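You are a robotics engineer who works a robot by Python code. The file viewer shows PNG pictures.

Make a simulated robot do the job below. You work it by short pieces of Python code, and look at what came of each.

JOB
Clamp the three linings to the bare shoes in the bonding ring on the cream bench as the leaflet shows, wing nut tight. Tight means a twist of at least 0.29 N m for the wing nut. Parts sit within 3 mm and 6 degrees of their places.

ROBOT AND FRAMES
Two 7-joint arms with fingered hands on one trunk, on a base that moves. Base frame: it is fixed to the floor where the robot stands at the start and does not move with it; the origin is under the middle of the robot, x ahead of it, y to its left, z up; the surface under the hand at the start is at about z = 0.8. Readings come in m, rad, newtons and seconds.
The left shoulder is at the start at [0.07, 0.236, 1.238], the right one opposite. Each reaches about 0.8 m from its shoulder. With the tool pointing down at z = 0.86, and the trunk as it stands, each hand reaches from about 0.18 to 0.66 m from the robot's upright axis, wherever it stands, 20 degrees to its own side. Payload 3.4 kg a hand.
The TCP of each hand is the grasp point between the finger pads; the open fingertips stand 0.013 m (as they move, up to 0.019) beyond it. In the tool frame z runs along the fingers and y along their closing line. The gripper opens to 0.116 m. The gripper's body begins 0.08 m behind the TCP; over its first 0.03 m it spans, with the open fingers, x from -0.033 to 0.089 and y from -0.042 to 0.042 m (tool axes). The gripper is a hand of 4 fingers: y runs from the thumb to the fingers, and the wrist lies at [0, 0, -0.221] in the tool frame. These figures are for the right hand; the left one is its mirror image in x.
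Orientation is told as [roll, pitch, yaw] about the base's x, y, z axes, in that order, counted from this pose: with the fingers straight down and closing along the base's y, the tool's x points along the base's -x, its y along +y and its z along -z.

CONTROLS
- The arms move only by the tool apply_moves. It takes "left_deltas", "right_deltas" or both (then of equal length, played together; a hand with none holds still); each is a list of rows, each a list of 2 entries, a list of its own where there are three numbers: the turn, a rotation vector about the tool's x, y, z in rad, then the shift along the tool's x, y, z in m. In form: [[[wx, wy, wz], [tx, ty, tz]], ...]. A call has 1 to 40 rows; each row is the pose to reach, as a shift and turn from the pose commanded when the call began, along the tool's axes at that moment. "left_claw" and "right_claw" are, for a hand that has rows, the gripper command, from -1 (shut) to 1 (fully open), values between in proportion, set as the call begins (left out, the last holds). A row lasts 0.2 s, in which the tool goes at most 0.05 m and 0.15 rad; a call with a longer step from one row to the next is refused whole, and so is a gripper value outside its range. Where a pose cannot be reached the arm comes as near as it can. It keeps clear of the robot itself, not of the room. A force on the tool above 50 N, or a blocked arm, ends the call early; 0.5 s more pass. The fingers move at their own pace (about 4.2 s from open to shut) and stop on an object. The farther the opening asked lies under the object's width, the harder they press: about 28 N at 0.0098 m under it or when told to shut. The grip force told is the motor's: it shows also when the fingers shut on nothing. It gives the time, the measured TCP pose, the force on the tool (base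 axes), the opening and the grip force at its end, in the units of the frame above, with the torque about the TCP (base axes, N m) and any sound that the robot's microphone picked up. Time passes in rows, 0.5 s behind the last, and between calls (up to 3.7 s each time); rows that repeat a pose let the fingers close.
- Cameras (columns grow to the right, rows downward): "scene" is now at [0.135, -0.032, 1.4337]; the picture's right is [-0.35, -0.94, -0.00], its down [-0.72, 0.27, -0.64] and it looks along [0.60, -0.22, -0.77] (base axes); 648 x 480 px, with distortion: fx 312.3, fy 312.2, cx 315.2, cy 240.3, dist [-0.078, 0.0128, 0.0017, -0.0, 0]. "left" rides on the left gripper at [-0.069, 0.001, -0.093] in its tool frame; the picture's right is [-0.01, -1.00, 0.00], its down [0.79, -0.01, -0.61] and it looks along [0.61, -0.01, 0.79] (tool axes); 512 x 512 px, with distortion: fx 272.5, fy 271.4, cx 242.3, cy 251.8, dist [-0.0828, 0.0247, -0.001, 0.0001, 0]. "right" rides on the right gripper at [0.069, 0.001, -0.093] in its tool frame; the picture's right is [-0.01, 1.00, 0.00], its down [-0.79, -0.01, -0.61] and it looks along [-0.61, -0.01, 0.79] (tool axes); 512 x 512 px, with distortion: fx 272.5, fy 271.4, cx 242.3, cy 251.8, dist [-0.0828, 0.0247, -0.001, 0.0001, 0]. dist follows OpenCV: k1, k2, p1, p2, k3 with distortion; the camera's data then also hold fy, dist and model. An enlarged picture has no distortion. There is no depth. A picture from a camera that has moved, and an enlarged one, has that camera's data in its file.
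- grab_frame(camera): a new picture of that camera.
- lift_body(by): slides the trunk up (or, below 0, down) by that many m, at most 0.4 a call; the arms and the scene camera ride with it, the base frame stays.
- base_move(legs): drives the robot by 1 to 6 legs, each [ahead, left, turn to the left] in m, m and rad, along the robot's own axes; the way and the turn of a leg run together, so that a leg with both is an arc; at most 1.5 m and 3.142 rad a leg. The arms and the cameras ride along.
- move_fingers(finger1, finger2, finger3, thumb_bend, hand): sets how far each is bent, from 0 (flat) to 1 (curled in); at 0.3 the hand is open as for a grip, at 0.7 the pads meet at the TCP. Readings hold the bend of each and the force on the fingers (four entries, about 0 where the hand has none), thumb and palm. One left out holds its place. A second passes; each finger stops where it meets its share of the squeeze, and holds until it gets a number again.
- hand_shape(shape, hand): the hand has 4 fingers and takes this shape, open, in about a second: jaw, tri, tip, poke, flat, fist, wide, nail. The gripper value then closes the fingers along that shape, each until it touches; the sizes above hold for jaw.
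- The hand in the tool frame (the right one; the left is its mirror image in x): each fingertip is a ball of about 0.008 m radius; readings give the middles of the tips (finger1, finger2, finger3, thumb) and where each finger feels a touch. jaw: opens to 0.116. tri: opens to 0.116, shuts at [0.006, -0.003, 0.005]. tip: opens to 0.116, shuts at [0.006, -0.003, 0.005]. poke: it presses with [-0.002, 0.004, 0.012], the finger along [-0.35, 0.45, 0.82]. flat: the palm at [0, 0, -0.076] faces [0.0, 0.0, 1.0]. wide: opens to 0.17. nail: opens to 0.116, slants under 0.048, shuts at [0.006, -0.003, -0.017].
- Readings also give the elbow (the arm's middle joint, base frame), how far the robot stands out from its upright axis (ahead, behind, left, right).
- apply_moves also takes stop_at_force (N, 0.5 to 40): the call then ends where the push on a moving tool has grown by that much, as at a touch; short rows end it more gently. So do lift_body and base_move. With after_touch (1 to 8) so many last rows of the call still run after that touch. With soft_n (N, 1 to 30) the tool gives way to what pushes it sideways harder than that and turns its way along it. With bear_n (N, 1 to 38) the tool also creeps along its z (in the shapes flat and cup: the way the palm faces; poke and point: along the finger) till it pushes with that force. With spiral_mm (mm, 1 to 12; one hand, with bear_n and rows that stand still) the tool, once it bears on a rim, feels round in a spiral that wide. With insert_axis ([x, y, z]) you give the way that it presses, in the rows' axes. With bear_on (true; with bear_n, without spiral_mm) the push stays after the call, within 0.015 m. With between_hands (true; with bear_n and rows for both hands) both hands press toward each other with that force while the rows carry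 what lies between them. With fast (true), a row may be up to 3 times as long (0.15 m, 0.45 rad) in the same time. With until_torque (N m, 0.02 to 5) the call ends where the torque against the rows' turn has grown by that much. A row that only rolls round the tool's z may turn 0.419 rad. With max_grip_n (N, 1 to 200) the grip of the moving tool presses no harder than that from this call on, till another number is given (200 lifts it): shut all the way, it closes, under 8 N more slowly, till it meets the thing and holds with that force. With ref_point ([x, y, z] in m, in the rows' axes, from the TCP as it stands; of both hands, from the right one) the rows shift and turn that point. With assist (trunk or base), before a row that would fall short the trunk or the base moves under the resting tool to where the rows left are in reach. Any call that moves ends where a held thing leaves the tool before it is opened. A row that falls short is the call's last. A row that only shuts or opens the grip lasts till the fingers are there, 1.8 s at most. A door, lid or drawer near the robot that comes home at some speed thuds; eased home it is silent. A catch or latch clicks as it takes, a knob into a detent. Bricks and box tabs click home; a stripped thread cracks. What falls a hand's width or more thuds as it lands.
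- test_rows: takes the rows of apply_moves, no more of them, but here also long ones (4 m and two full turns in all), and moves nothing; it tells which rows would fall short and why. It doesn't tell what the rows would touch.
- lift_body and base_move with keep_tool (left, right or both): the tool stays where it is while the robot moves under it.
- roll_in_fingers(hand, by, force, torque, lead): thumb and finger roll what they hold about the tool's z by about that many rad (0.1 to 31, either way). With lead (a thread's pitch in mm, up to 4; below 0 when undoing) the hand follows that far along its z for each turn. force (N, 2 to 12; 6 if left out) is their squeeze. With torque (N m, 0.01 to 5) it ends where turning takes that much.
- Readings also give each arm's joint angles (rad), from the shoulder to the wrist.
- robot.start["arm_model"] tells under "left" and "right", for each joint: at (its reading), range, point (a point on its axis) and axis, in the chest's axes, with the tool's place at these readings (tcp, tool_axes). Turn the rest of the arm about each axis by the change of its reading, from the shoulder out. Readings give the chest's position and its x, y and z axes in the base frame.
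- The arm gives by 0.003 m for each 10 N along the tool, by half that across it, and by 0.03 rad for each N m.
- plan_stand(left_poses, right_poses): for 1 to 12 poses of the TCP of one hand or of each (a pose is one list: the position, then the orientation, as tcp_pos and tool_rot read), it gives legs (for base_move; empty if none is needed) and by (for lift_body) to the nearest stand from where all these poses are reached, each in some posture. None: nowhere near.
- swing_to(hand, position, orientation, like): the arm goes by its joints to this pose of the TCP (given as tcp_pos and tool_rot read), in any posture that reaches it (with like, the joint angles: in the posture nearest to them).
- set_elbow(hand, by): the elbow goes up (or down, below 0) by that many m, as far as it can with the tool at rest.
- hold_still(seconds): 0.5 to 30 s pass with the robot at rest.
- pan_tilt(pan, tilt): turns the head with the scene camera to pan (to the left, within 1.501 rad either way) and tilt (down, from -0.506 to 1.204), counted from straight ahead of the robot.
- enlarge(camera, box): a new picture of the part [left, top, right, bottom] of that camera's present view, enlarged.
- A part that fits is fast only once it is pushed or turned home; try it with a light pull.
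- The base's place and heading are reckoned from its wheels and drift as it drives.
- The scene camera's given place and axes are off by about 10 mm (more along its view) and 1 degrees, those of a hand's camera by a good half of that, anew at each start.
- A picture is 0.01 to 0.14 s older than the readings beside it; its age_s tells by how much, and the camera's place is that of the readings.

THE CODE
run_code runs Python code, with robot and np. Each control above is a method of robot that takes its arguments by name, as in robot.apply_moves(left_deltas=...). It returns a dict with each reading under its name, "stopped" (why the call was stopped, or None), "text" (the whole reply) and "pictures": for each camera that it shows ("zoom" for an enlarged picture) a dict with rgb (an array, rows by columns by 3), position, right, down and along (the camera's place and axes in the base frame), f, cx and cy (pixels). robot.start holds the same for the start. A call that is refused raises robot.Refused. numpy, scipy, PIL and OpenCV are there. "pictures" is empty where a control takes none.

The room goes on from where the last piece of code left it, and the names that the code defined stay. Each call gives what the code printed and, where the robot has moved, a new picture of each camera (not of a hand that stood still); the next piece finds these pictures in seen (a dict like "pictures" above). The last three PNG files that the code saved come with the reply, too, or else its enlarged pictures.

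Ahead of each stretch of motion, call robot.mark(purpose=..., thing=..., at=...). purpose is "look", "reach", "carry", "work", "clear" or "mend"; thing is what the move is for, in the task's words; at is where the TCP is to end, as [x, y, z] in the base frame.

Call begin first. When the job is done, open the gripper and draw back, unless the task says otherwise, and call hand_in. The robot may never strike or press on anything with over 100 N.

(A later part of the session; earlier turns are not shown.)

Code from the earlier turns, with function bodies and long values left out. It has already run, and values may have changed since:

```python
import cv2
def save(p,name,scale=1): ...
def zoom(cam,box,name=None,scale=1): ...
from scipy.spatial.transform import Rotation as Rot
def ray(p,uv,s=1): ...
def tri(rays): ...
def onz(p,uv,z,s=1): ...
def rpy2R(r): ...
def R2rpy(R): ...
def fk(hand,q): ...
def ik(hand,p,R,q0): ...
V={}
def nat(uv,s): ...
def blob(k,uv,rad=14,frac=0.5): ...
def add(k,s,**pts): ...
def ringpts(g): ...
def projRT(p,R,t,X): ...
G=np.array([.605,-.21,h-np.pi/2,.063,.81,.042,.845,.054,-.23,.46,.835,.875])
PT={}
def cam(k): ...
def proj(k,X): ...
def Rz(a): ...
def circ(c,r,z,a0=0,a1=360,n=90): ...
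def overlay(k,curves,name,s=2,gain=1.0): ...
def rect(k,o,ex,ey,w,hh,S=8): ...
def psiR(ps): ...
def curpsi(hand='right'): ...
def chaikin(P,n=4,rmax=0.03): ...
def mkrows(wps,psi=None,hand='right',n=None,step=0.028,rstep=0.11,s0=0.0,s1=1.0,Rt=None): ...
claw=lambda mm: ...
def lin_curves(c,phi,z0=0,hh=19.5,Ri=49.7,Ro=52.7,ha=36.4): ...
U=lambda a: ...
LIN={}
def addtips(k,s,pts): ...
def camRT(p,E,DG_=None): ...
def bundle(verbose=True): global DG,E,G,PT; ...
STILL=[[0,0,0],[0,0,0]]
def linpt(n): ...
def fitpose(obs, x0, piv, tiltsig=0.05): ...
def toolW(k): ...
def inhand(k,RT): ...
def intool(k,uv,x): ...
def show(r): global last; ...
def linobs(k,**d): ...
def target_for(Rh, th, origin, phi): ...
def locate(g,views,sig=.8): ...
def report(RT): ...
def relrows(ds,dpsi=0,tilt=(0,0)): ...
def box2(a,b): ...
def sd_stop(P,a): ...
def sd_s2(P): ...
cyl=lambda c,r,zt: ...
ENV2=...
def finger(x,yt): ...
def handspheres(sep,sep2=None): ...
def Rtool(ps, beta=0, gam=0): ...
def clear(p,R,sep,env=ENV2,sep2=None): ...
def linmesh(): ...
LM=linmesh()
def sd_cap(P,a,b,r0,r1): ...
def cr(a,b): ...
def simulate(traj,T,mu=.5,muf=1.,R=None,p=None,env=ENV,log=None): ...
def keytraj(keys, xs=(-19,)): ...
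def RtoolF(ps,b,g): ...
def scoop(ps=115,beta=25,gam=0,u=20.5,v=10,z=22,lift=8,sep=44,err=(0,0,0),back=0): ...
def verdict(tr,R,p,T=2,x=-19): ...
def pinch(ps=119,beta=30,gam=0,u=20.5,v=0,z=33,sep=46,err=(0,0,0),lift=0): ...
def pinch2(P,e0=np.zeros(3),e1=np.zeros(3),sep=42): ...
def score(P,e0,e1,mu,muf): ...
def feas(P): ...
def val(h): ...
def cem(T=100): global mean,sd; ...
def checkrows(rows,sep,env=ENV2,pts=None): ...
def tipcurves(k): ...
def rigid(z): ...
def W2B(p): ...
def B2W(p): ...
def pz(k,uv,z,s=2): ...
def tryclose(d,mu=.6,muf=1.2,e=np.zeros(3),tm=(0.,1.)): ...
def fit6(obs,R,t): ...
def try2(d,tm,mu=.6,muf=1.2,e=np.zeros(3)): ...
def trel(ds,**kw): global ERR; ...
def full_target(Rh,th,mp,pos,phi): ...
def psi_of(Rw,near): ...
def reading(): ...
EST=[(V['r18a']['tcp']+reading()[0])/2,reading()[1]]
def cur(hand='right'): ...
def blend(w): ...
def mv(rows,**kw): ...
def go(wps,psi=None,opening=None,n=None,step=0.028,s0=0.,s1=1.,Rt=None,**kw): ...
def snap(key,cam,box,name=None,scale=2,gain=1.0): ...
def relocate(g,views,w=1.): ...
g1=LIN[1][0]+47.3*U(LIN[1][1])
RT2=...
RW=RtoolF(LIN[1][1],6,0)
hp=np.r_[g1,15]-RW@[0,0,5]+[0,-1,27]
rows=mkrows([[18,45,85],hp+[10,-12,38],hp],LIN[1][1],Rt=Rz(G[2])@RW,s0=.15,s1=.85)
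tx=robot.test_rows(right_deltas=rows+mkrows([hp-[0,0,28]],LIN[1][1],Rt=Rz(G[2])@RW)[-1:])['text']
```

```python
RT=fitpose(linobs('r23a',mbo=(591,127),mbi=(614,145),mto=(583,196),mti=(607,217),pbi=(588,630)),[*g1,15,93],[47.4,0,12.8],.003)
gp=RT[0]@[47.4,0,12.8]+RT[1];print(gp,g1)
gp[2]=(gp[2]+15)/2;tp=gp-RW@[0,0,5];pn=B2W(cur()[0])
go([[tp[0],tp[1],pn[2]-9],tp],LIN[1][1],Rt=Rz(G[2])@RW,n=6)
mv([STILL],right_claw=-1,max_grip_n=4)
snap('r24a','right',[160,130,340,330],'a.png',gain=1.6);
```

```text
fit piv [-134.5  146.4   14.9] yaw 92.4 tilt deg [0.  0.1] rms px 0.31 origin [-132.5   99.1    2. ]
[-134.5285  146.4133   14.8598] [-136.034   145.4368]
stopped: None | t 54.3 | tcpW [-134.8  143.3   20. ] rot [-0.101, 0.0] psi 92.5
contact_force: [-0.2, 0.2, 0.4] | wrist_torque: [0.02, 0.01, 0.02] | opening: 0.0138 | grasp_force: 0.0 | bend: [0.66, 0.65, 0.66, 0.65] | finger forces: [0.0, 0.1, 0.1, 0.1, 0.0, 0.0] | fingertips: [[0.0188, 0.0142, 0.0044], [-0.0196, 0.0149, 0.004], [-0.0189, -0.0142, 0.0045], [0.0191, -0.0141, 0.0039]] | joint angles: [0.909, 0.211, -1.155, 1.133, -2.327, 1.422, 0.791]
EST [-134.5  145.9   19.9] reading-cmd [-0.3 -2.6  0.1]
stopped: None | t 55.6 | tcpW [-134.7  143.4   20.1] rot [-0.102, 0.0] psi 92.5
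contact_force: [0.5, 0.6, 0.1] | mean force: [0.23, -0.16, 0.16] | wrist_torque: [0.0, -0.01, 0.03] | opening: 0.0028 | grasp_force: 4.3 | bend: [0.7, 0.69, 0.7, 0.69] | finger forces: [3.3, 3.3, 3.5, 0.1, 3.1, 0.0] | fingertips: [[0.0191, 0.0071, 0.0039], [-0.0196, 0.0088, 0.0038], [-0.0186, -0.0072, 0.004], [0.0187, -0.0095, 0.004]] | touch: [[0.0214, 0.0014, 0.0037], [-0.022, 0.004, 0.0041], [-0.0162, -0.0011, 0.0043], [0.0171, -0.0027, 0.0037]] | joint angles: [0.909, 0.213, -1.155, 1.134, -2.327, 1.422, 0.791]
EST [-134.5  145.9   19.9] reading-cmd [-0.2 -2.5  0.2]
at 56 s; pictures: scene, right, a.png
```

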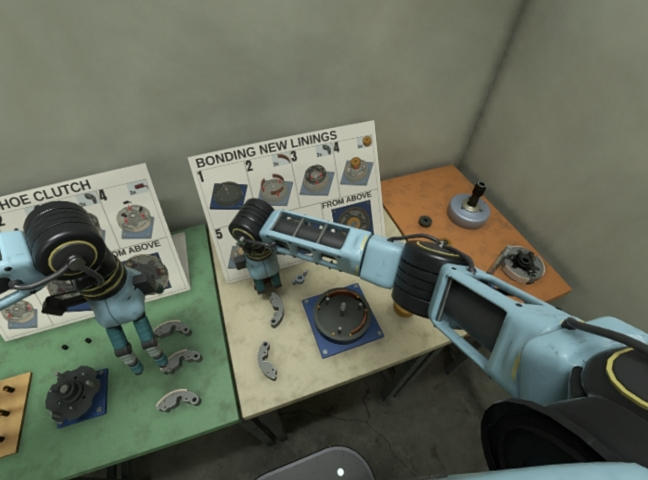

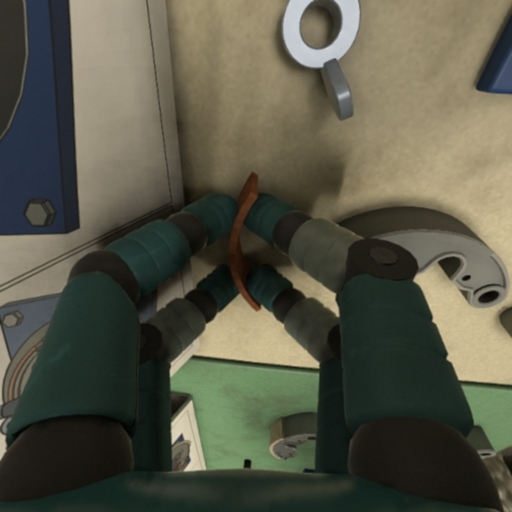

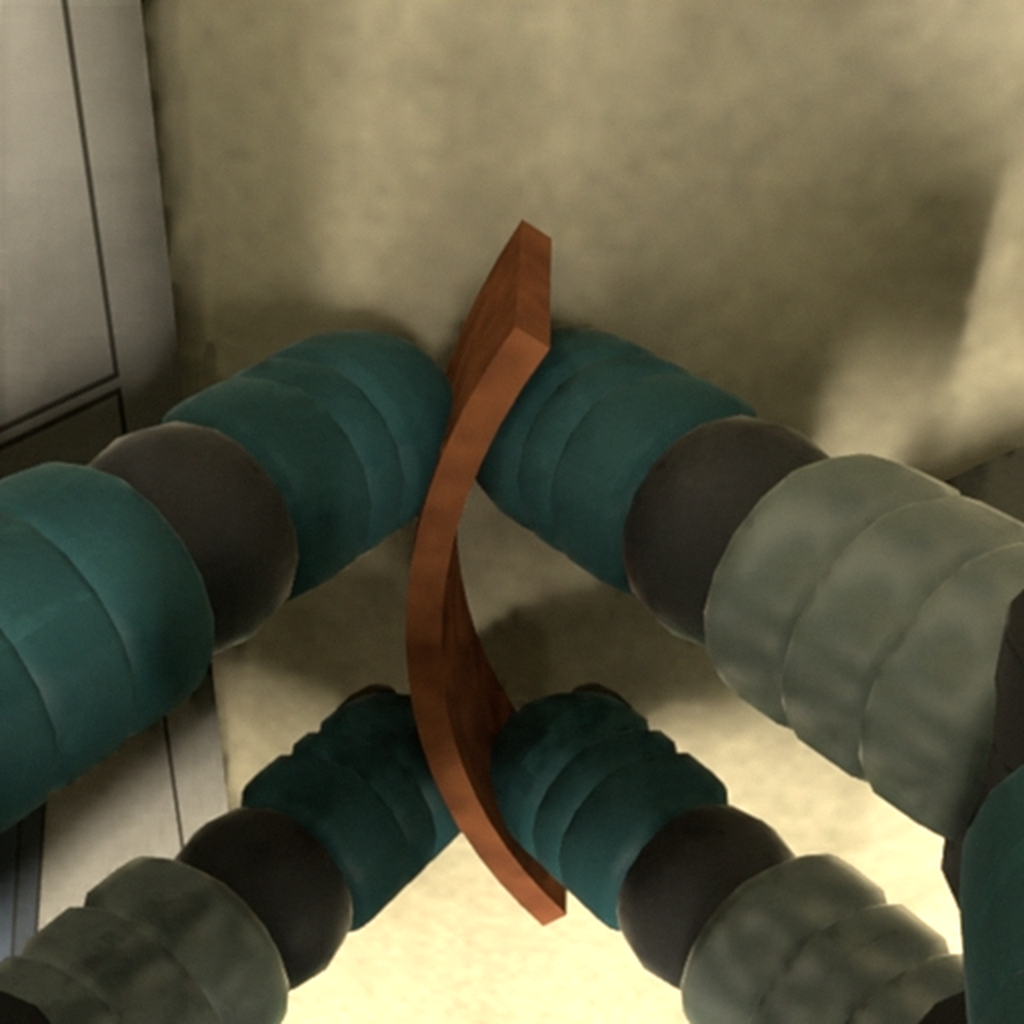

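```python
RT=fitpose(linobs('r24a',mbo=(522,219),mbi=(551,239),mto=(517,327),mti=(549,348),pto=(544,925),pti=(565,913)),[*g1,15,93],[47.4,0,12.8],.2)
Rh,th=inhand('r24a',RT);print(Rh@[47.4,0,0]+th,Rh[:,2])
blend(.5)
p,Rw=full_target(Rh,th,[47.4,0,0],[*(47.2*U(186.5)),42],186.5);ps=psi_of(Rw,186);print(p,ps)
rows=mkrows([[-134,140,80],[p[0]-12,p[1]+4,82],p],ps,Rt=Rz(G[2])@Rw,s0=.12,s1=.85);print(len(rows),checkrows(rows,18))
def checkheld(rows,pts,env=None):
    env=env or ENV2;p0,R0_=cur();mn={}
    for rv,d in rows:
        Q=pts@(Rz(-G[2])@R0_@Rot.from_rotvec(rv).as_matrix()).T+B2W(p0+R0_@d)
        for n,f in env.items():
            c=float(f(Q).min())
            if c<12: mn[n]=min(round(c,1),mn.get(n,99))
    return mn
print(checkheld(rows,LM@Rh.T+th))
tx=robot.test_rows(right_deltas=rows)['text'];print(tx)
if tx.startswith('every'):
    robot.mark(purpose='carry',thing='third lining',at=W2B(p-[0,0,9]).tolist())
    mv(rows)
    snap('r25a','right',[150,130,350,330],'a.png',gain=1.5);snap('r25b','right',[140,0,480,340],'b.png',gain=1.3);snap('s25a','scene',[295,282,365,346],'c.png',gain=1.3);
```

```text
fit piv [-134.7  145.9   16.3] yaw 95.6 tilt deg [ 3.2 -0.2] rms px 0.3 origin [-130.1   99.6    0.9]
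[-0.142   0.9367 16.3945] [-0.006  -0.0489 -0.9988]
[-47.046   -5.1113  58.4196] 183.6235370220429
18 {}
{'table': 6.6, 'wall': 7.8}
every row is in reach
right fingertips at the last pose, as now bent (base frame): [[0.628, -0.184, 0.851], [0.591, -0.175, 0.851], [0.596, -0.159, 0.852], [0.632, -0.169, 0.851]]
stopped: None | t 59.6 | tcpW [-47.4  -8.7  58.2] rot [-0.047, -0.01] psi 183.6
contact_force: [-0.5, -0.1, 0.4] | wrist_torque: [0.01, 0.03, 0.02] | opening: 0.0028 | grasp_force: 4.3 | bend: [0.7, 0.69, 0.7, 0.69] | finger forces: [3.1, 3.2, 3.4, 0.1, 2.8, 0.0] | fingertips: [[0.0191, 0.0071, 0.0039], [-0.0196, 0.0088, 0.0038], [-0.0186, -0.0072, 0.004], [0.0187, -0.0095, 0.004]] | touch: [[0.0215, 0.0015, 0.0057], [-0.0217, 0.0042, 0.0036], [-0.0155, -0.0008, 0.0035], [0.0175, -0.0021, 0.0037]] | joint angles: [0.866, 0.822, -1.297, 1.981, -2.072, 1.48, -0.508]
EST [-47.1  -6.2  58.4] reading-cmd [-0.3 -3.6 -0.2]
at 60 s; pictures: scene, right, a.png, b.png, c.png
```

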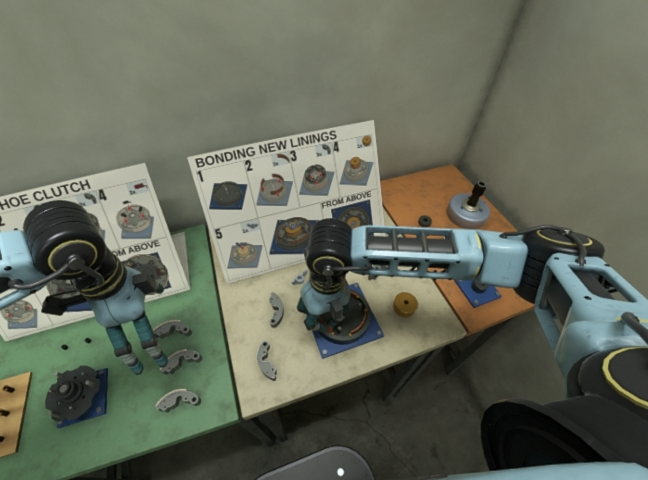

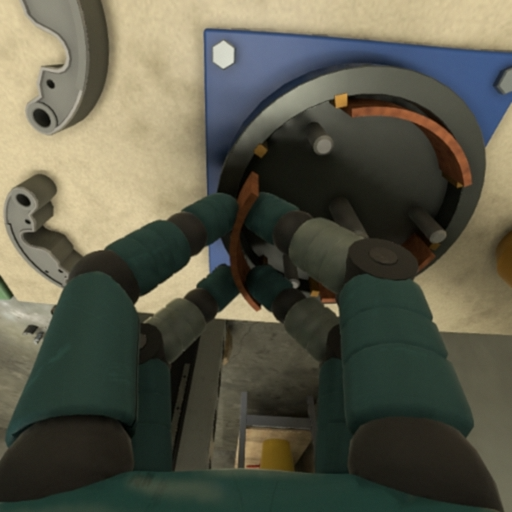

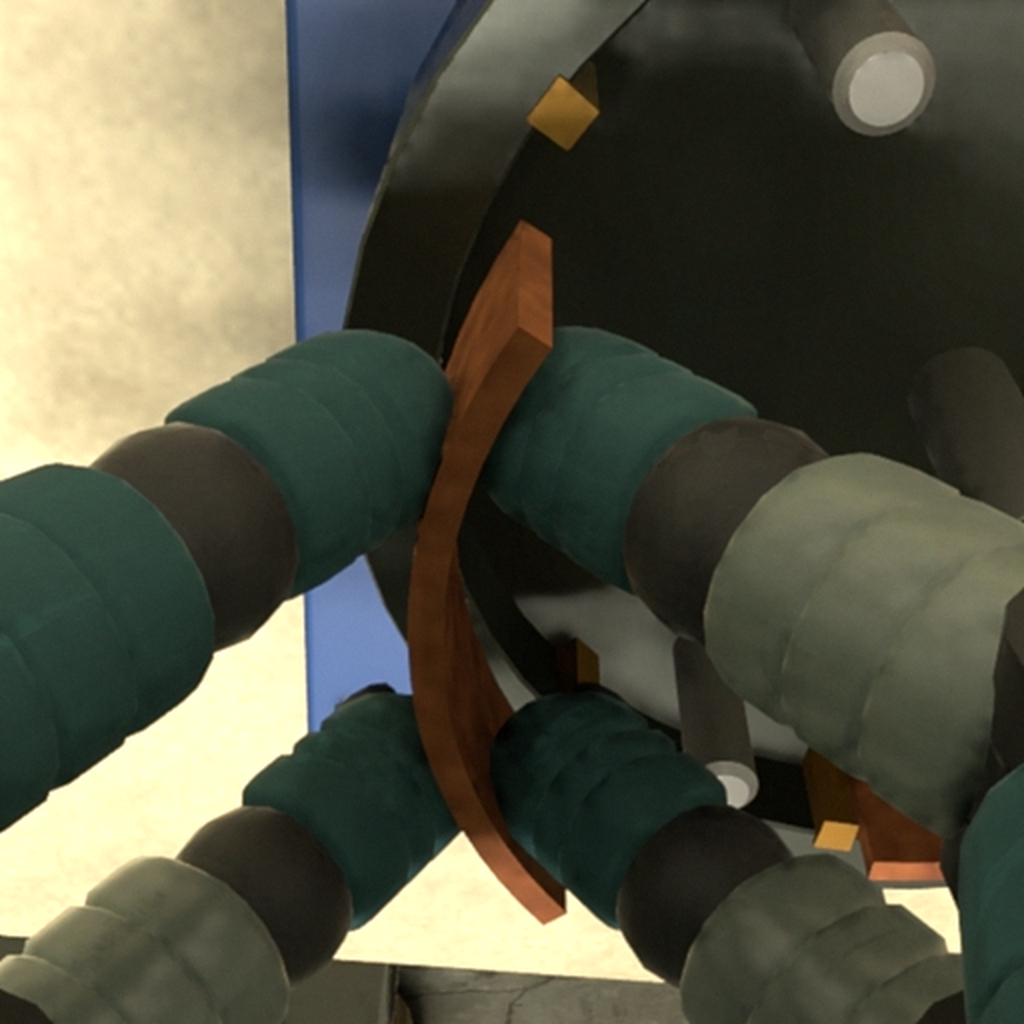

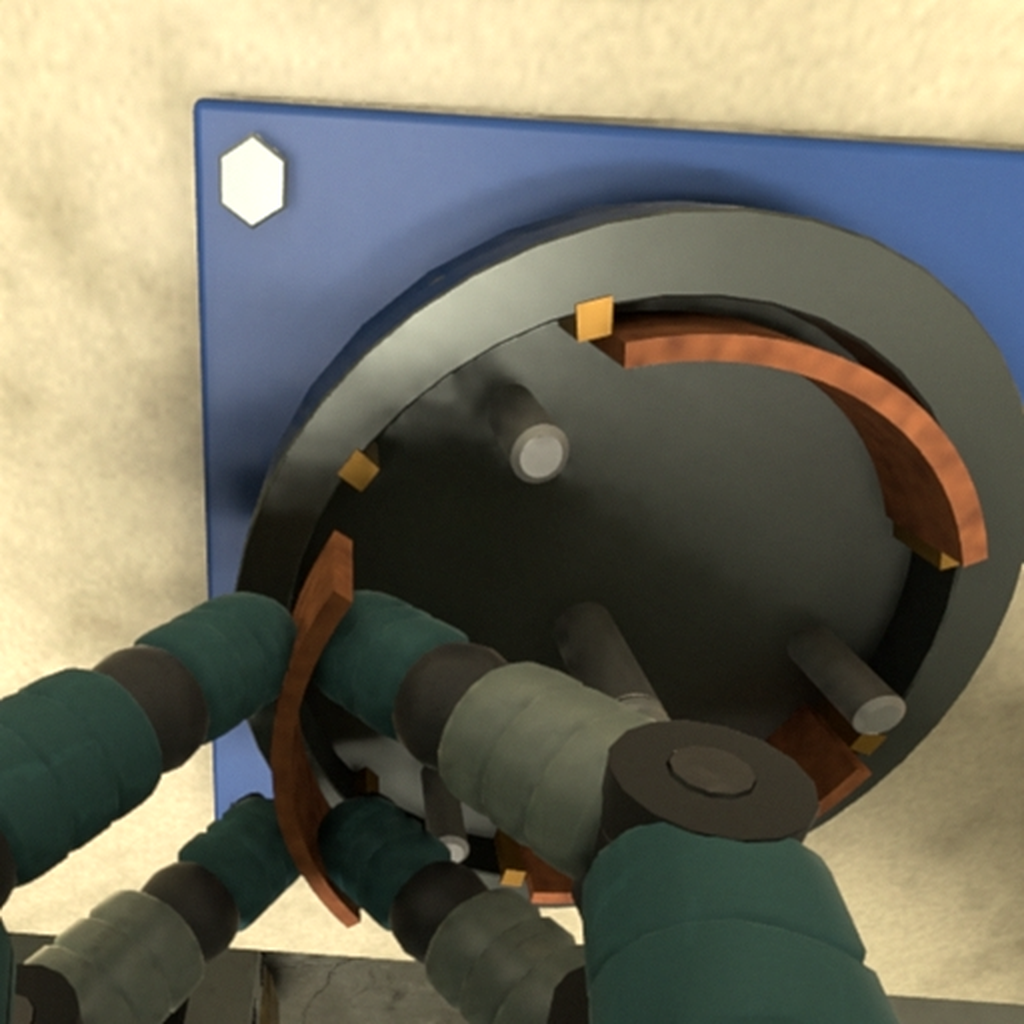

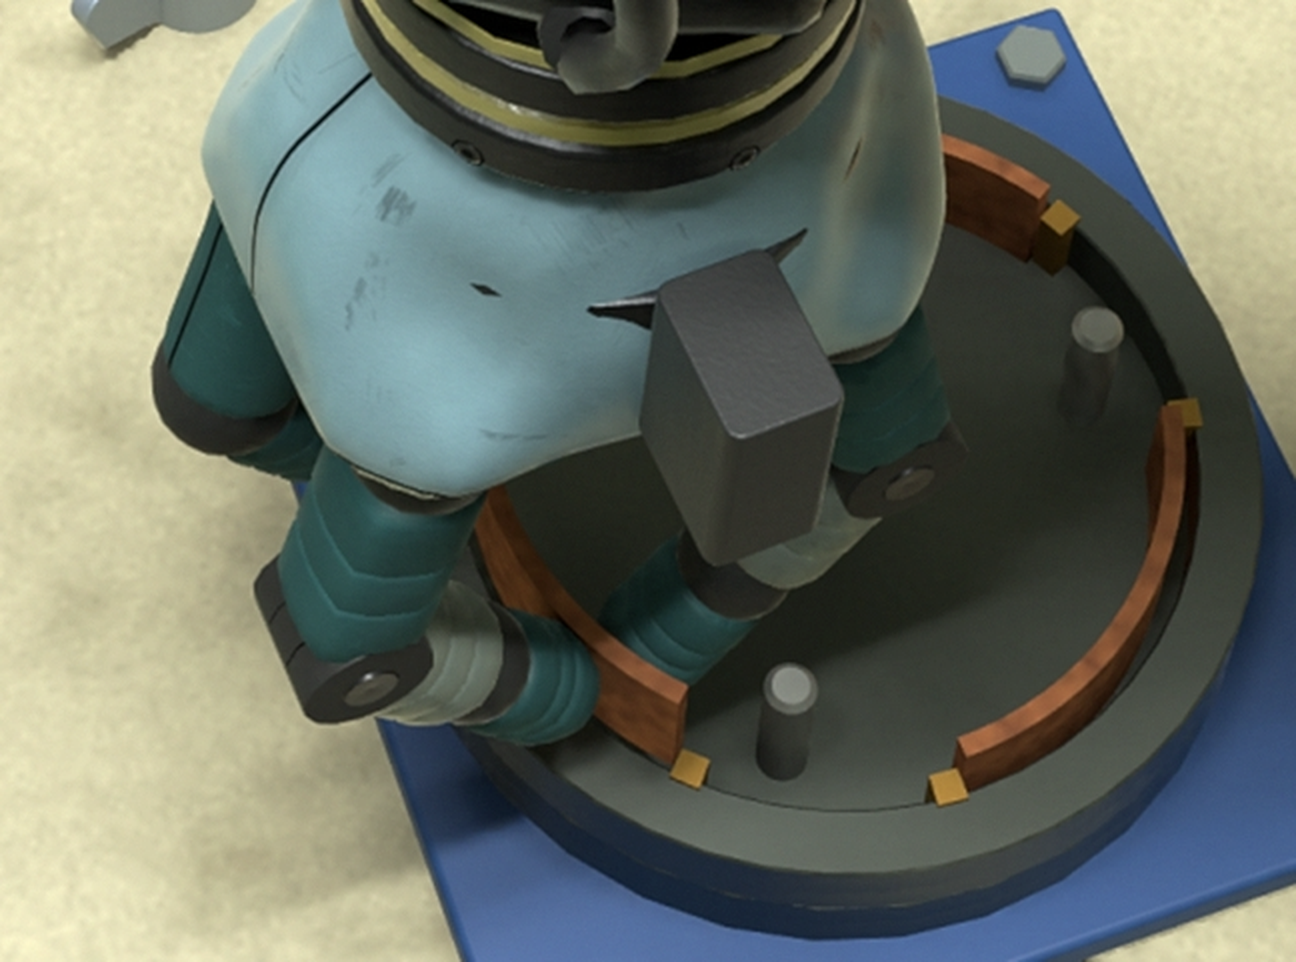

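```python
add('r25a',2,s4=(563,113),pA=(886,87),s6=(836,837))
add('r25b',2,bBL=(252,181),s3=(595,319),pB=(881,716),s1=(868,744))
add('s25a',2,bBR=(1031,55),s2=(1060,217),pB=(1098,326),pC=(791,685),s5=(690,769),s6=(948,787))
relocate('r25',['r25a','r25b']);locate('s25',['s25a'],.5)
RT=fitpose(linobs('r25a',mbo=(523,220),mbi=(552,239),mto=(518,327),mti=(550,348),pto=(544,924),pti=(565,912))+linobs('s25a',pto=(680,704),pti=(689,686),pbo=(675,767)),[-47,-5,41,186],[47.4,0,0],0.05)
report(RT);d=47.2*U(186.5)-(RT[0]@[47.4,0,0]+RT[1])[:2];dz=49.8-B2W(EST[0])[2];print(d,dz)
if np.linalg.norm(d)<4:
    mv(relrows([[*(.8*d),-1.2],[*d,-3.2],[*d,-6],[*d,dz]]),stop_at_force=3)
    snap('r26a','right',[150,130,350,330],'a.png',gain=1.8);snap('s26a','scene',[295,282,365,346],'c.png',gain=1.3)
```

```text
r25 [-2.1  0.4  0.6 -2.   1.2  0.9] res [ 0.2  1.1 -0.6 -1.  -0.3 -0.3  0.1 -0.1  0.3  0.3  0.7  1.3 -0.3 -0.9]
EST [-47.5  -8.5  59.3]
s25 [-1.7 -1.2 -0.6 -0.8  1.3  0.4] res [ 0.2 -0.6 -0.1  0.7 -0.  -0.4 -0.   0.4 -0.1 -0.2  0.1  0. ]
fit piv [-47.2  -9.3  42.2] yaw 186.5 tilt deg [-0.5 -0.2] rms px 0.53 origin [-0.1 -3.9 42.3]
mbo r 50.8 ang 154.3 z 41.9
pbo r 55.3 ang 225.5 z 42.5
apex r 53.2 tcp [-47.5  -8.5  59.3]
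[0.3407 3.9211] -9.464442031861992
stopped: None | t 60.8 | tcpW [-46.4  -5.5  47.2] rot [-0.046, -0.011] psi 183.5
contact_force: [-1.1, -0.3, 1.0] | wrist_torque: [0.06, 0.03, 0.02] | opening: 0.0029 | grasp_force: 4.1 | bend: [0.7, 0.69, 0.7, 0.69] | finger forces: [3.1, 3.2, 3.7, 0.1, 3.6, 0.0] | fingertips: [[0.0191, 0.0071, 0.0039], [-0.0196, 0.0088, 0.0038], [-0.0186, -0.0072, 0.004], [0.0186, -0.0075, 0.0043]] | touch: [[0.0203, 0.0023, 0.0038], [-0.0225, 0.0039, 0.0037], [-0.0158, -0.0019, 0.0046], [0.0177, -0.0035, 0.0048]] | joint angles: [0.855, 0.812, -1.307, 1.944, -2.086, 1.456, -0.527]
EST [-47.2  -4.6  49.8] reading-cmd [ 0.9 -0.9 -2.6]
at 61 s; pictures: scene, right, a.png, c.png
```

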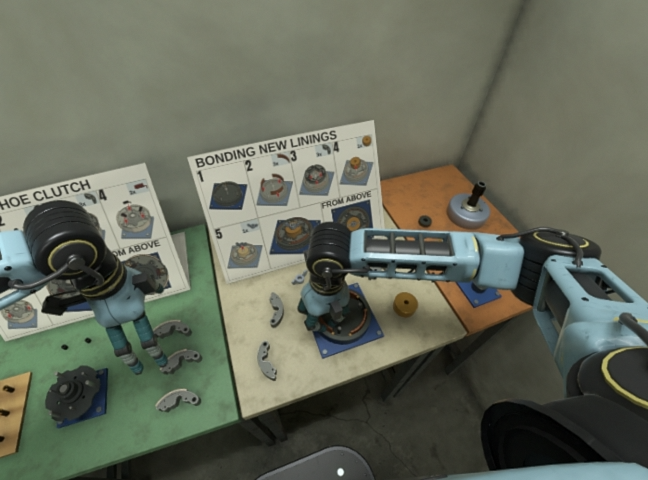

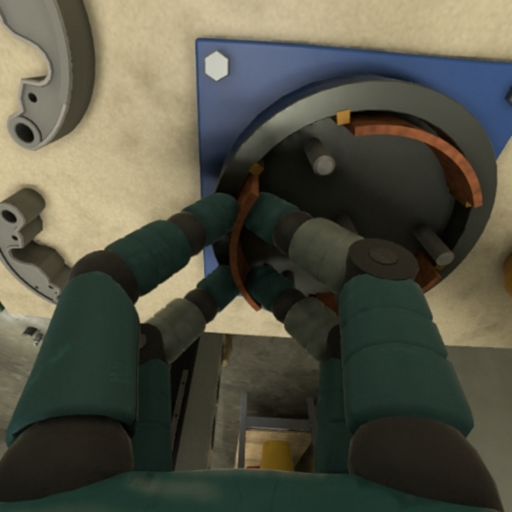

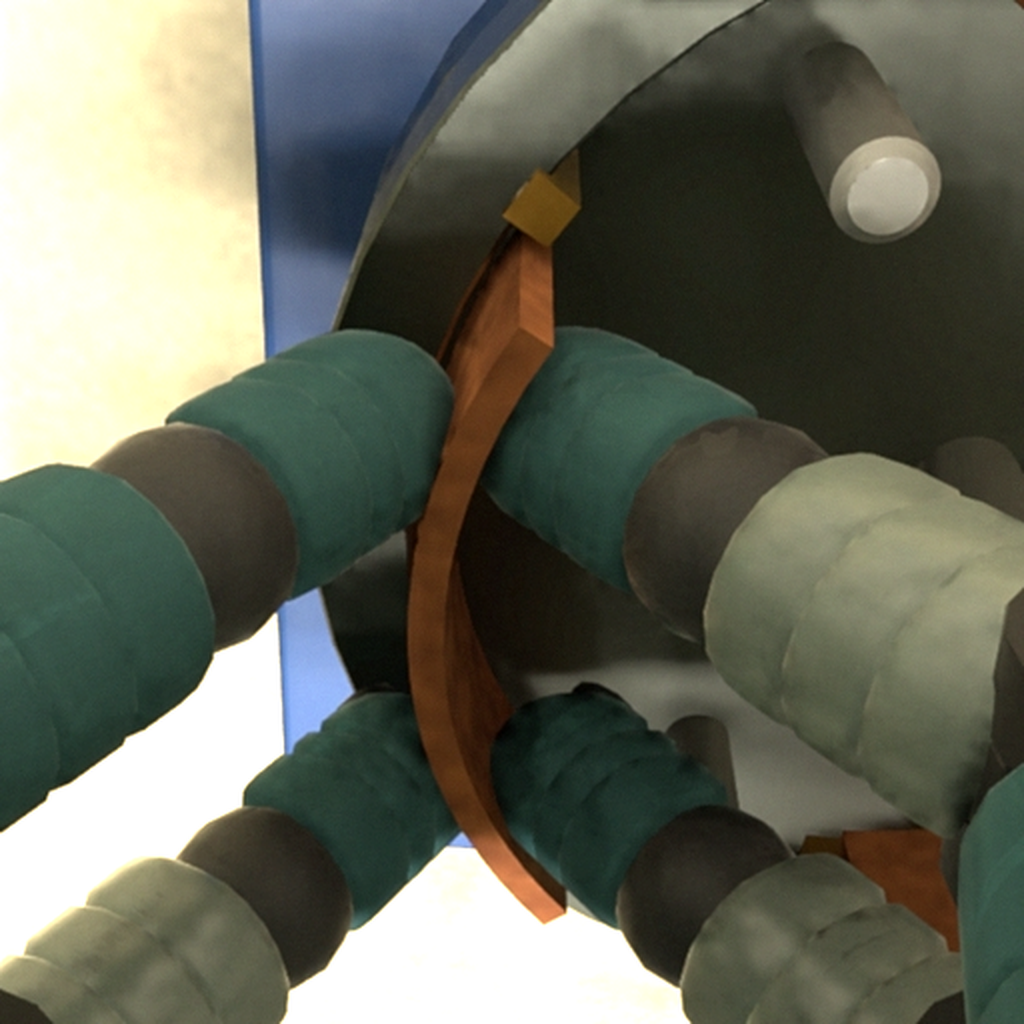

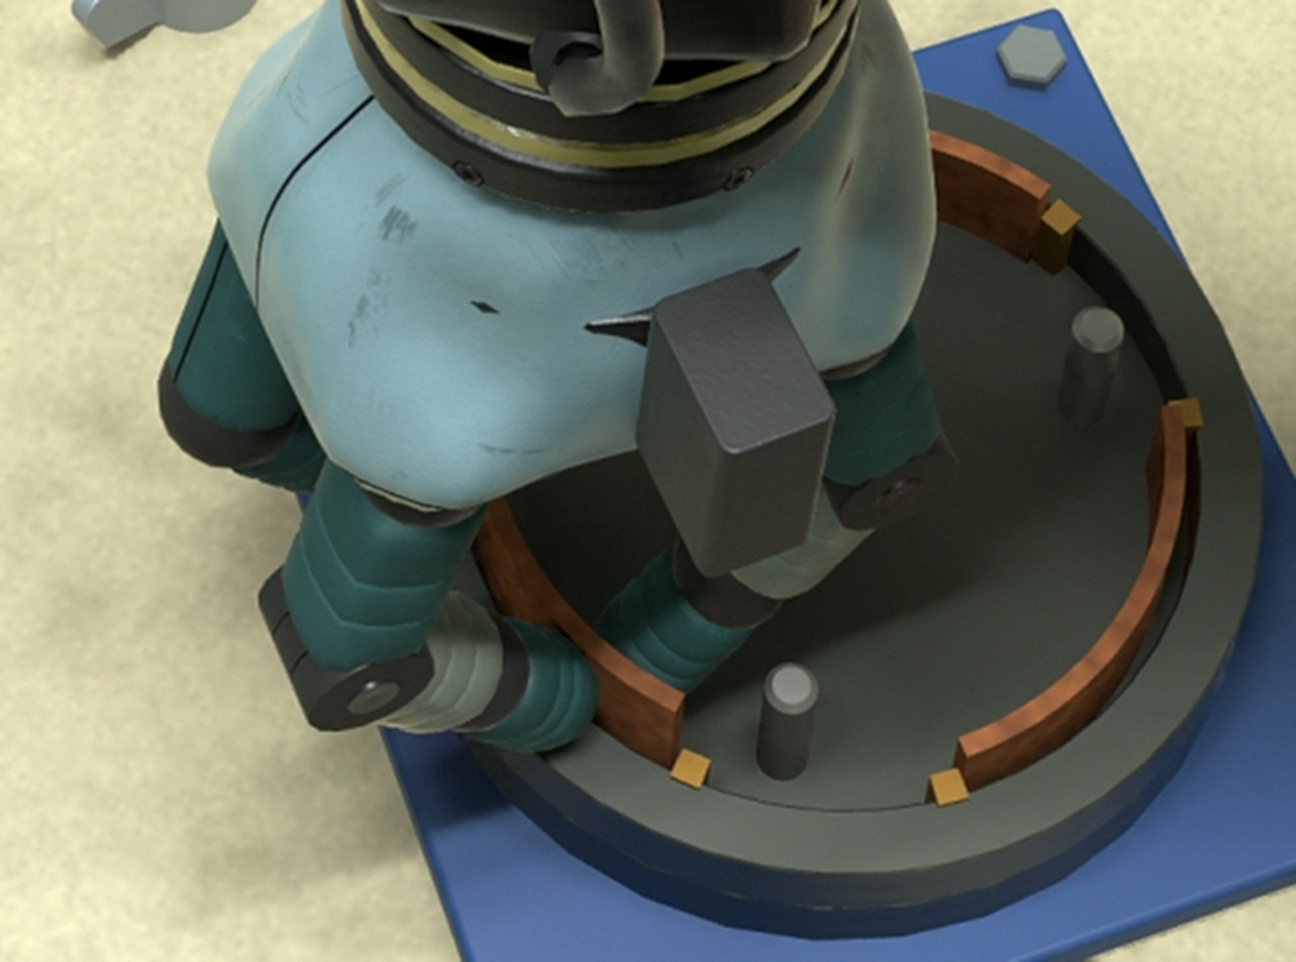

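```python
robot.mark(purpose='clear',thing='third lining',at=W2B([-47,-5,85]).tolist())
mv([STILL],right_claw=claw(10))
snap('s27a','scene',[295,282,365,346],'c.png',gain=1.3)
SP={'h':np.array([41.1,0,19.8]),'a':np.array([32.7,14.,18.6]),'b':np.array([-1.2,34.3,18.6]),'c':np.array([4.6,43.8,18.6])}
SH={}
for i in (1,2,3):
    A=np.array([SP[n][:2] for n in 'habc']);B=np.array([B2W(PT['sh%d%s'%(i,n)]) for n in 'habc']);a,b=A-A[0],B[:,:2]-B[0,:2]
    an=np.arctan2((a[:,0]*b[:,1]-a[:,1]*b[:,0]).sum(),(a*b).sum());R=Rz(an);t=np.r_[B[0,:2],2.3]-R@[41.1,0,0];SH[i]=(R,t,np.degrees(an));print(i,t.round(1),np.degrees(an),((B-t)@R).round(1).tolist())
ims=[]
for i,k in ((2,'l_L'),(3,'s_R')):
    R,t,_=SH[i];im=rect(k,R@[18,21,19.6]+t,R[:,0],R[:,1],70,64,10).copy()
    for x in range(-10,51,10): cv2.line(im,(350+(x-18)*10,0),(350+(x-18)*10,639),(0,0,255),1)
    for y in range(-10,51,10): cv2.line(im,(0,320-(y-21)*10),(699,320-(y-21)*10),(0,0,255),1)
    ims.append(im)
save(np.hstack(ims),'a.png')
```

```text
stopped: None | t 61.8 | tcpW [-46.2  -5.5  47. ] rot [-0.046, -0.009] psi 183.5
contact_force: [-0.3, -1.2, 0.4] | mean force: [-0.14, 0.12, 0.91] | wrist_torque: [0.01, -0.01, 0.02] | opening: 0.0094 | grasp_force: 0.0 | bend: [0.68, 0.67, 0.69, 0.66] | finger forces: [0.1, 0.1, 0.5, 0.0, 0.1, 0.0] | fingertips: [[0.0195, 0.0112, 0.0053], [-0.0193, 0.0121, 0.0048], [-0.019, -0.0102, 0.0042], [0.0189, -0.0108, 0.0036]] | touch: [-, -, [-0.0137, -0.011, 0.0136], -] | joint angles: [0.855, 0.812, -1.307, 1.944, -2.086, 1.454, -0.527]
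EST [-47.2  -4.6  49.8] reading-cmd [ 1.  -0.8 -2.8]
1 [-145.7  -40.     2.3] 130.6497600247102 [[41.1, 0.0, 19.8], [32.8, 13.9, 18.7], [-1.1, 34.2, 18.6], [4.7, 43.6, 18.6]]
2 [-163.    71.4    2.3] -62.52556949581126 [[41.1, -0.0, 19.7], [33.0, 13.9, 18.6], [-1.0, 34.1, 18.5], [4.9, 43.4, 18.5]]
3 [143.   50.3   2.3] 48.34595080173305 [[41.1, -0.0, 19.6], [32.9, 14.0, 18.3], [-1.0, 34.2, 18.3], [4.7, 43.5, 18.4]]
at 62 s; pictures: scene, right, c.png, a.png
```

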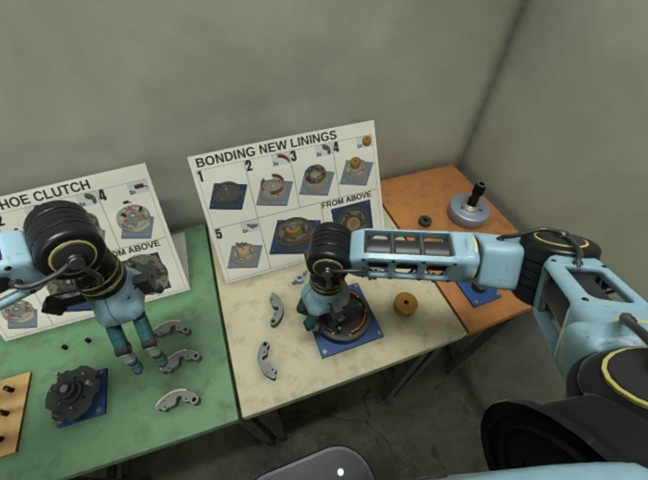

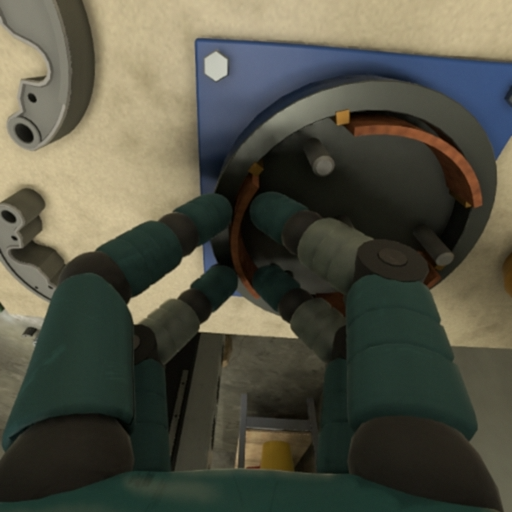

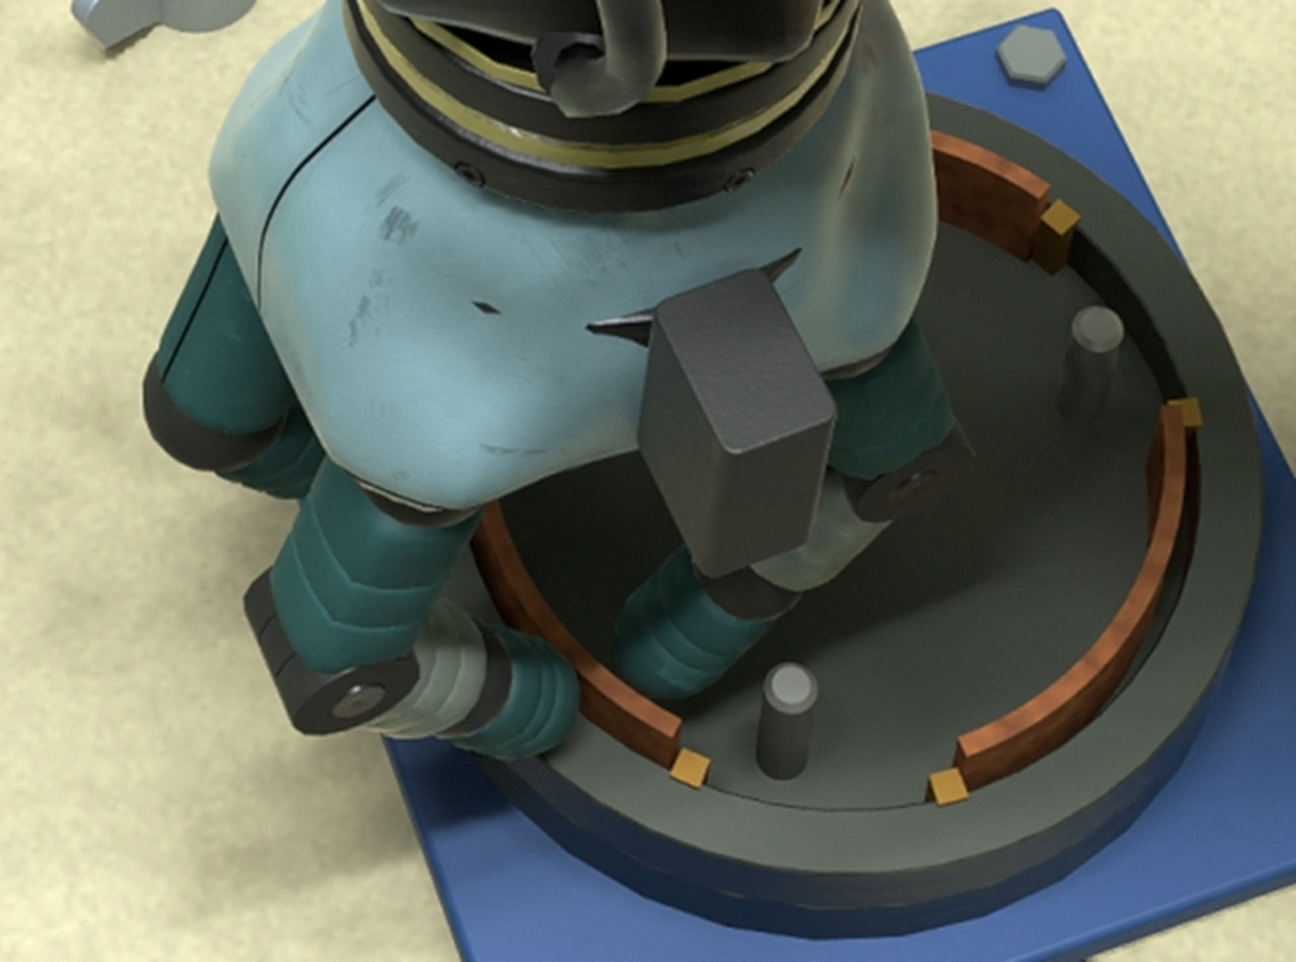

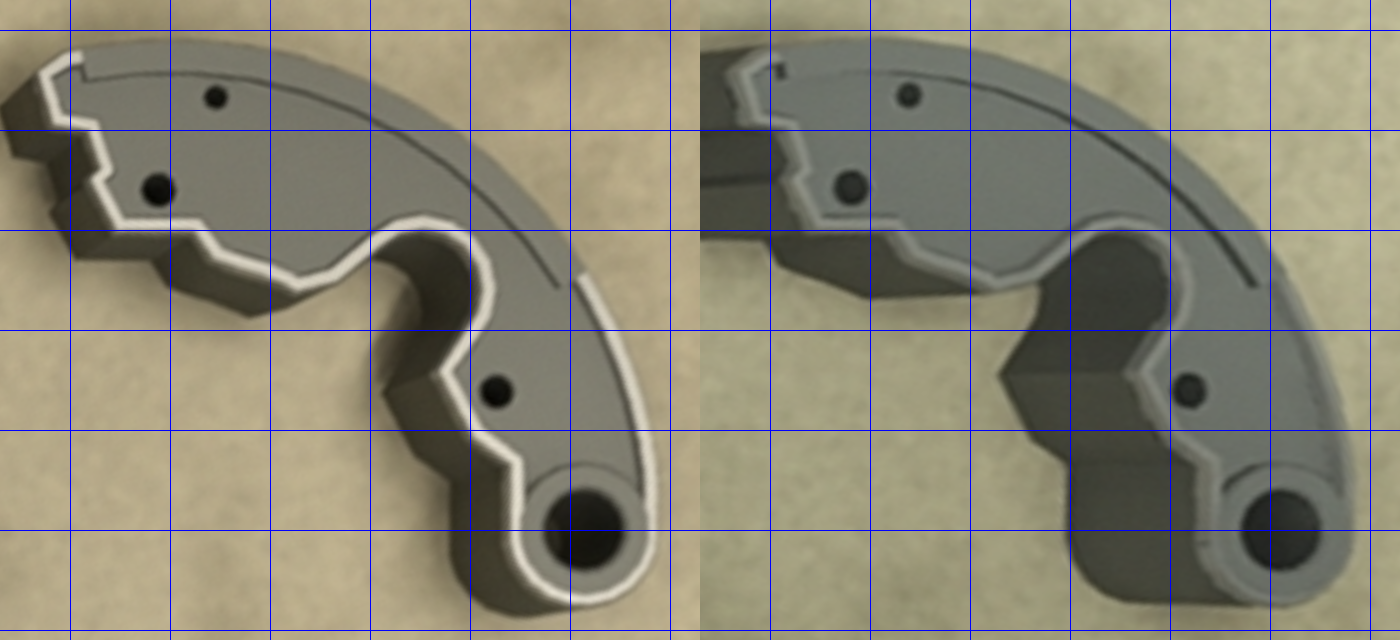

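```python
add('s23a',2,bBL=(101,286),bBR=(839,55),bFR=(1189,764),s3=(415,190),s4=(284,368),s5=(499,772),s6=(757,790),s2=(868,219),pA=(416,247),pB=(906,329),pC=(600,688),stud=(652,328))
locate('s23',['s23a'],.5);V['s27a']['grp']='s25'
LP={}
LP[66]=fitpose(linobs('s23a',pto=(436,171),pti=(444,186),mto=(859,189),mti=(847,203),mbi=(835,265))+linobs('r25b',pto=(625,340),pti=(626,367),mto=(988,558),mti=(964,566)),[19,43,22,66],[47.4,0,0],0.003);report(LP[66])
LP[306]=fitpose(linobs('s23a',mto=(771,762),mti=(765,742),pto=(992,409),pti=(971,407))+linobs('r20b',pto=(611,363),pti=(612,389),mto=(935,587),mti=(912,594)),[27,-37,22,306],[47.4,0,0],0.003);report(LP[306])
print('left lining end',pz('s27a',(672,738),42),pz('s27a',(682,722),42),np.hypot(*pz('s27a',(682,722),42)[:2]),np.hypot(*pz('s27a',(545,600),42)[:2]),np.hypot(*pz('s27a',(499,505),42)[:2]))
inner=[(33.7,0),(33.8,6.5),(29.7,9.5),(26.7,15.7),(30.4,21),(31.2,24.5),(30,28),(27.5,29.8),(24.8,30.4),(22,29.6),(20,28.3),(16.5,25),(12.6,23.8),(4.1,26.8),(2.5,30),(-5.6,30),(-7.9,35),(-6.9,36.2),(-8,40),(-11.6,40.5),(-13.1,45.6),(-10.5,47.7)]
poly=np.array(inner+[tuple(49.1*U(a)) for a in np.linspace(100.5,32,16)]+[(44.5,20),(47,13),(48.3,6)]+[tuple([41.1,0]+7.4*U(a)) for a in np.linspace(0,-170,12)])
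OUT=np.vstack([np.linspace(a,b,max(2,int(np.linalg.norm(b-a)*2)),endpoint=False) for a,b in zip(poly,np.roll(poly,-1,0))])
mo=cv2.moments(poly.astype(np.float32));print('area',mo['m00'],mo['m10']/mo['m00'],mo['m01']/mo['m00'])
def shoe_at(a,thd): return (OUT-[41.1,0])@Rz(np.radians(a+thd))[:2,:2].T+41.1*U(a)
def lingap(P,RT):
    Q=(np.c_[P,np.full(len(P),30)]-RT[1])@RT[0];s=abs(np.degrees(np.arctan2(Q[:,1],Q[:,0])))<36.5;return (49.8-np.hypot(Q[s,0],Q[s,1])).min()
for a,k in ((240,306),(0,66)):
    print(a,[(t,round(lingap(shoe_at(a,t),LP[k]),1),round(np.linalg.norm(shoe_at(a,t)-41.1*U(a+120),axis=1).min()-3.5,1)) for t in (0,2,3,4,5,6)])
def contact(al,off,side,r=7.5):
    n,tn=U(al),U(al-90)
    for s in (np.arange(-5,40,.1) if side<0 else np.arange(75,30,-.1)):
        c=off*tn+s*n;d=np.linalg.norm(OUT-c,axis=1)
        if d.min()<r: v=(OUT[d.argmin()]-c)*-side;return round(s,1),int(np.degrees(np.arctan2(v@tn,v@n)))
for al in (46,50,54,58):
    for c in (-3,-1,1): print(al,c,[contact(al,c+x,s) for x in (19,-19) for s in (-1,1)])
```

```text
s23 [-0.1  1.1 -0.2  0.7 -0.3 -0.7] res [-0.1  0.1  0.3  0.3  0.1 -0.6 -0.1 -0.2 -0.1 -0.2 -0.2 -0.1 -0.   0.   0.1 -0.1  0.4  0.5 -0.5  0.3 -0.2  0.4  0.3 -0.4]
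fit piv [18.3 41.2 22.3] yaw 67.9 tilt deg [-0.1 -0.2] rms px 0.82 origin [ 0.5 -2.7 22.3]
mbo r 51.5 ang 29.0 z 22.5
pbo r 49.7 ang 104.3 z 22.2
apex r 50.2 tcp [-47.2  -4.6  49.8]
fit piv [ 26.5 -36.4  22.5] yaw 307.2 tilt deg [-0.  0.] rms px 1.18 origin [-2.1  1.3 22.5]
mbo r 51.2 ang 268.7 z 22.5
pbo r 50.1 ang 344.1 z 22.4
apex r 50.2 tcp [-47.2  -4.6  49.8]
left lining end [-37.7722 -35.6874  42.    ] [-35.6711 -34.0167  42.    ] 49.290616203416526 48.55500929710648 48.64639769386429
area 1304.5496214602144 21.83290687056619 26.7158149920848
240 [(0, np.float64(-1.8), np.float64(6.7)), (2, np.float64(-0.4), np.float64(4.7)), (3, np.float64(0.3), np.float64(3.7)), (4, np.float64(0.8), np.float64(2.8)), (5, np.float64(1.1), np.float64(1.8)), (6, np.float64(1.5), np.float64(0.8))]
0 [(0, np.float64(-2.1), np.float64(6.7)), (2, np.float64(-0.6), np.float64(4.7)), (3, np.float64(0.1), np.float64(3.7)), (4, np.float64(0.8), np.float64(2.8)), (5, np.float64(1.4), np.float64(1.8)), (6, np.float64(1.8), np.float64(0.8))]
46 -3 [(np.float64(20.1), -9), (np.float64(54.1), 20), (np.float64(10.8), -22), (np.float64(52.1), -25)]
46 -1 [(np.float64(19.2), 48), (np.float64(53.3), 21), (np.float64(12.0), -40), (np.float64(52.9), -21)]
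46 1 [(np.float64(17.2), 39), (np.float64(52.5), 18), (np.float64(14.0), -42), (np.float64(53.6), -18)]
50 -3 [(np.float64(18.9), 4), (np.float64(54.2), 14), (np.float64(12.1), -12), (np.float64(52.1), -21)]
50 -1 [(np.float64(19.0), -2), (np.float64(53.6), 22), (np.float64(12.8), -28), (np.float64(52.9), -22)]
50 1 [(np.float64(17.0), 51), (np.float64(52.7), 23), (np.float64(14.3), -39), (np.float64(53.6), -18)]
54 -3 [(np.float64(18.1), 19), (np.float64(54.2), 14), (np.float64(13.5), -1), (np.float64(52.1), -22)]
54 -1 [(np.float64(17.7), 3), (np.float64(53.6), 21), (np.float64(13.8), -16), (np.float64(52.9), -22)]
54 1 [(np.float64(17.1), 54), (np.float64(52.9), 20), (np.float64(14.8), -33), (np.float64(53.6), -15)]
58 -3 [(np.float64(17.6), 33), (np.float64(54.2), 13), (np.float64(15.1), 10), (np.float64(52.1), -22)]
58 -1 [(np.float64(16.7), 16), (np.float64(53.6), 21), (np.float64(15.1), -5), (np.float64(52.9), -23)]
58 1 [(np.float64(16.3), 5), (np.float64(52.9), 20), (np.float64(15.5), -20), (np.float64(53.6), -15)]
at 62 s; pictures: none, as the robot has not moved
```

```python
blend(.5)
robot.mark(purpose='work',thing='third lining',at=W2B([*(52.5*U(186.5)),36]).tolist())
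pn=B2W(EST[0]);c=52.6*U(186.5);d=np.r_[c,36]-pn;print(pn,d)
def rowsto(pts,ps,ks):
    p0,R0_=cur();rv=Rot.from_matrix(R0_.T@psiR(ps)).as_rotvec()
    return [[(rv*k).tolist(),(R0_.T@(W2B(q)-p0)).tolist()] for q,k in zip(pts,ks)]
rows=rowsto([pn+[d[0]*.2,d[1]*.2,2],pn+[d[0]*.7,d[1]*.7,2.5],pn+[d[0],d[1],1],[*c,44],[*c,39],[*c,36]],186.5,[.3,.7,1,1,1,1])
print(checkrows(rows[2:],38))
mv(rows,right_claw=claw(22),stop_at_force=5)
snap('r28a','right',[130,120,370,360],'a.png',gain=1.6);
```

```text
[-46.6859  -5.0412  48.4193] [ -5.576   -0.9133 -12.4193]
{'wall': 4.1, 'pinC': 2.2, 'stud': 4.0, 'floor': 0.8}
stopped: None | t 63.3 | tcpW [-50.6  -5.   37.1] rot [-0.003, -0.003] psi 186.7
contact_force: [-0.7, 0.7, 1.4] | wrist_torque: [-0.05, -0.01, 0.0] | opening: 0.0217 | grasp_force: 0.1 | bend: [0.62, 0.62, 0.62, 0.63] | finger forces: [1.4, 0.0, 0.0, 0.1, 0.0, 0.0] | fingertips: [[0.019, 0.0191, 0.0052], [-0.0192, 0.0194, 0.0039], [-0.0193, -0.0186, 0.0042], [0.0194, -0.0189, 0.0047]] | touch: [[0.019, 0.0212, 0.0139], -, -, -] | joint angles: [0.859, 0.766, -1.347, 1.918, -2.138, 1.471, -0.546]
EST [-52.3  -6.   36. ] reading-cmd [1.6 0.9 1.1]
at 63 s; pictures: scene, right, a.png
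```

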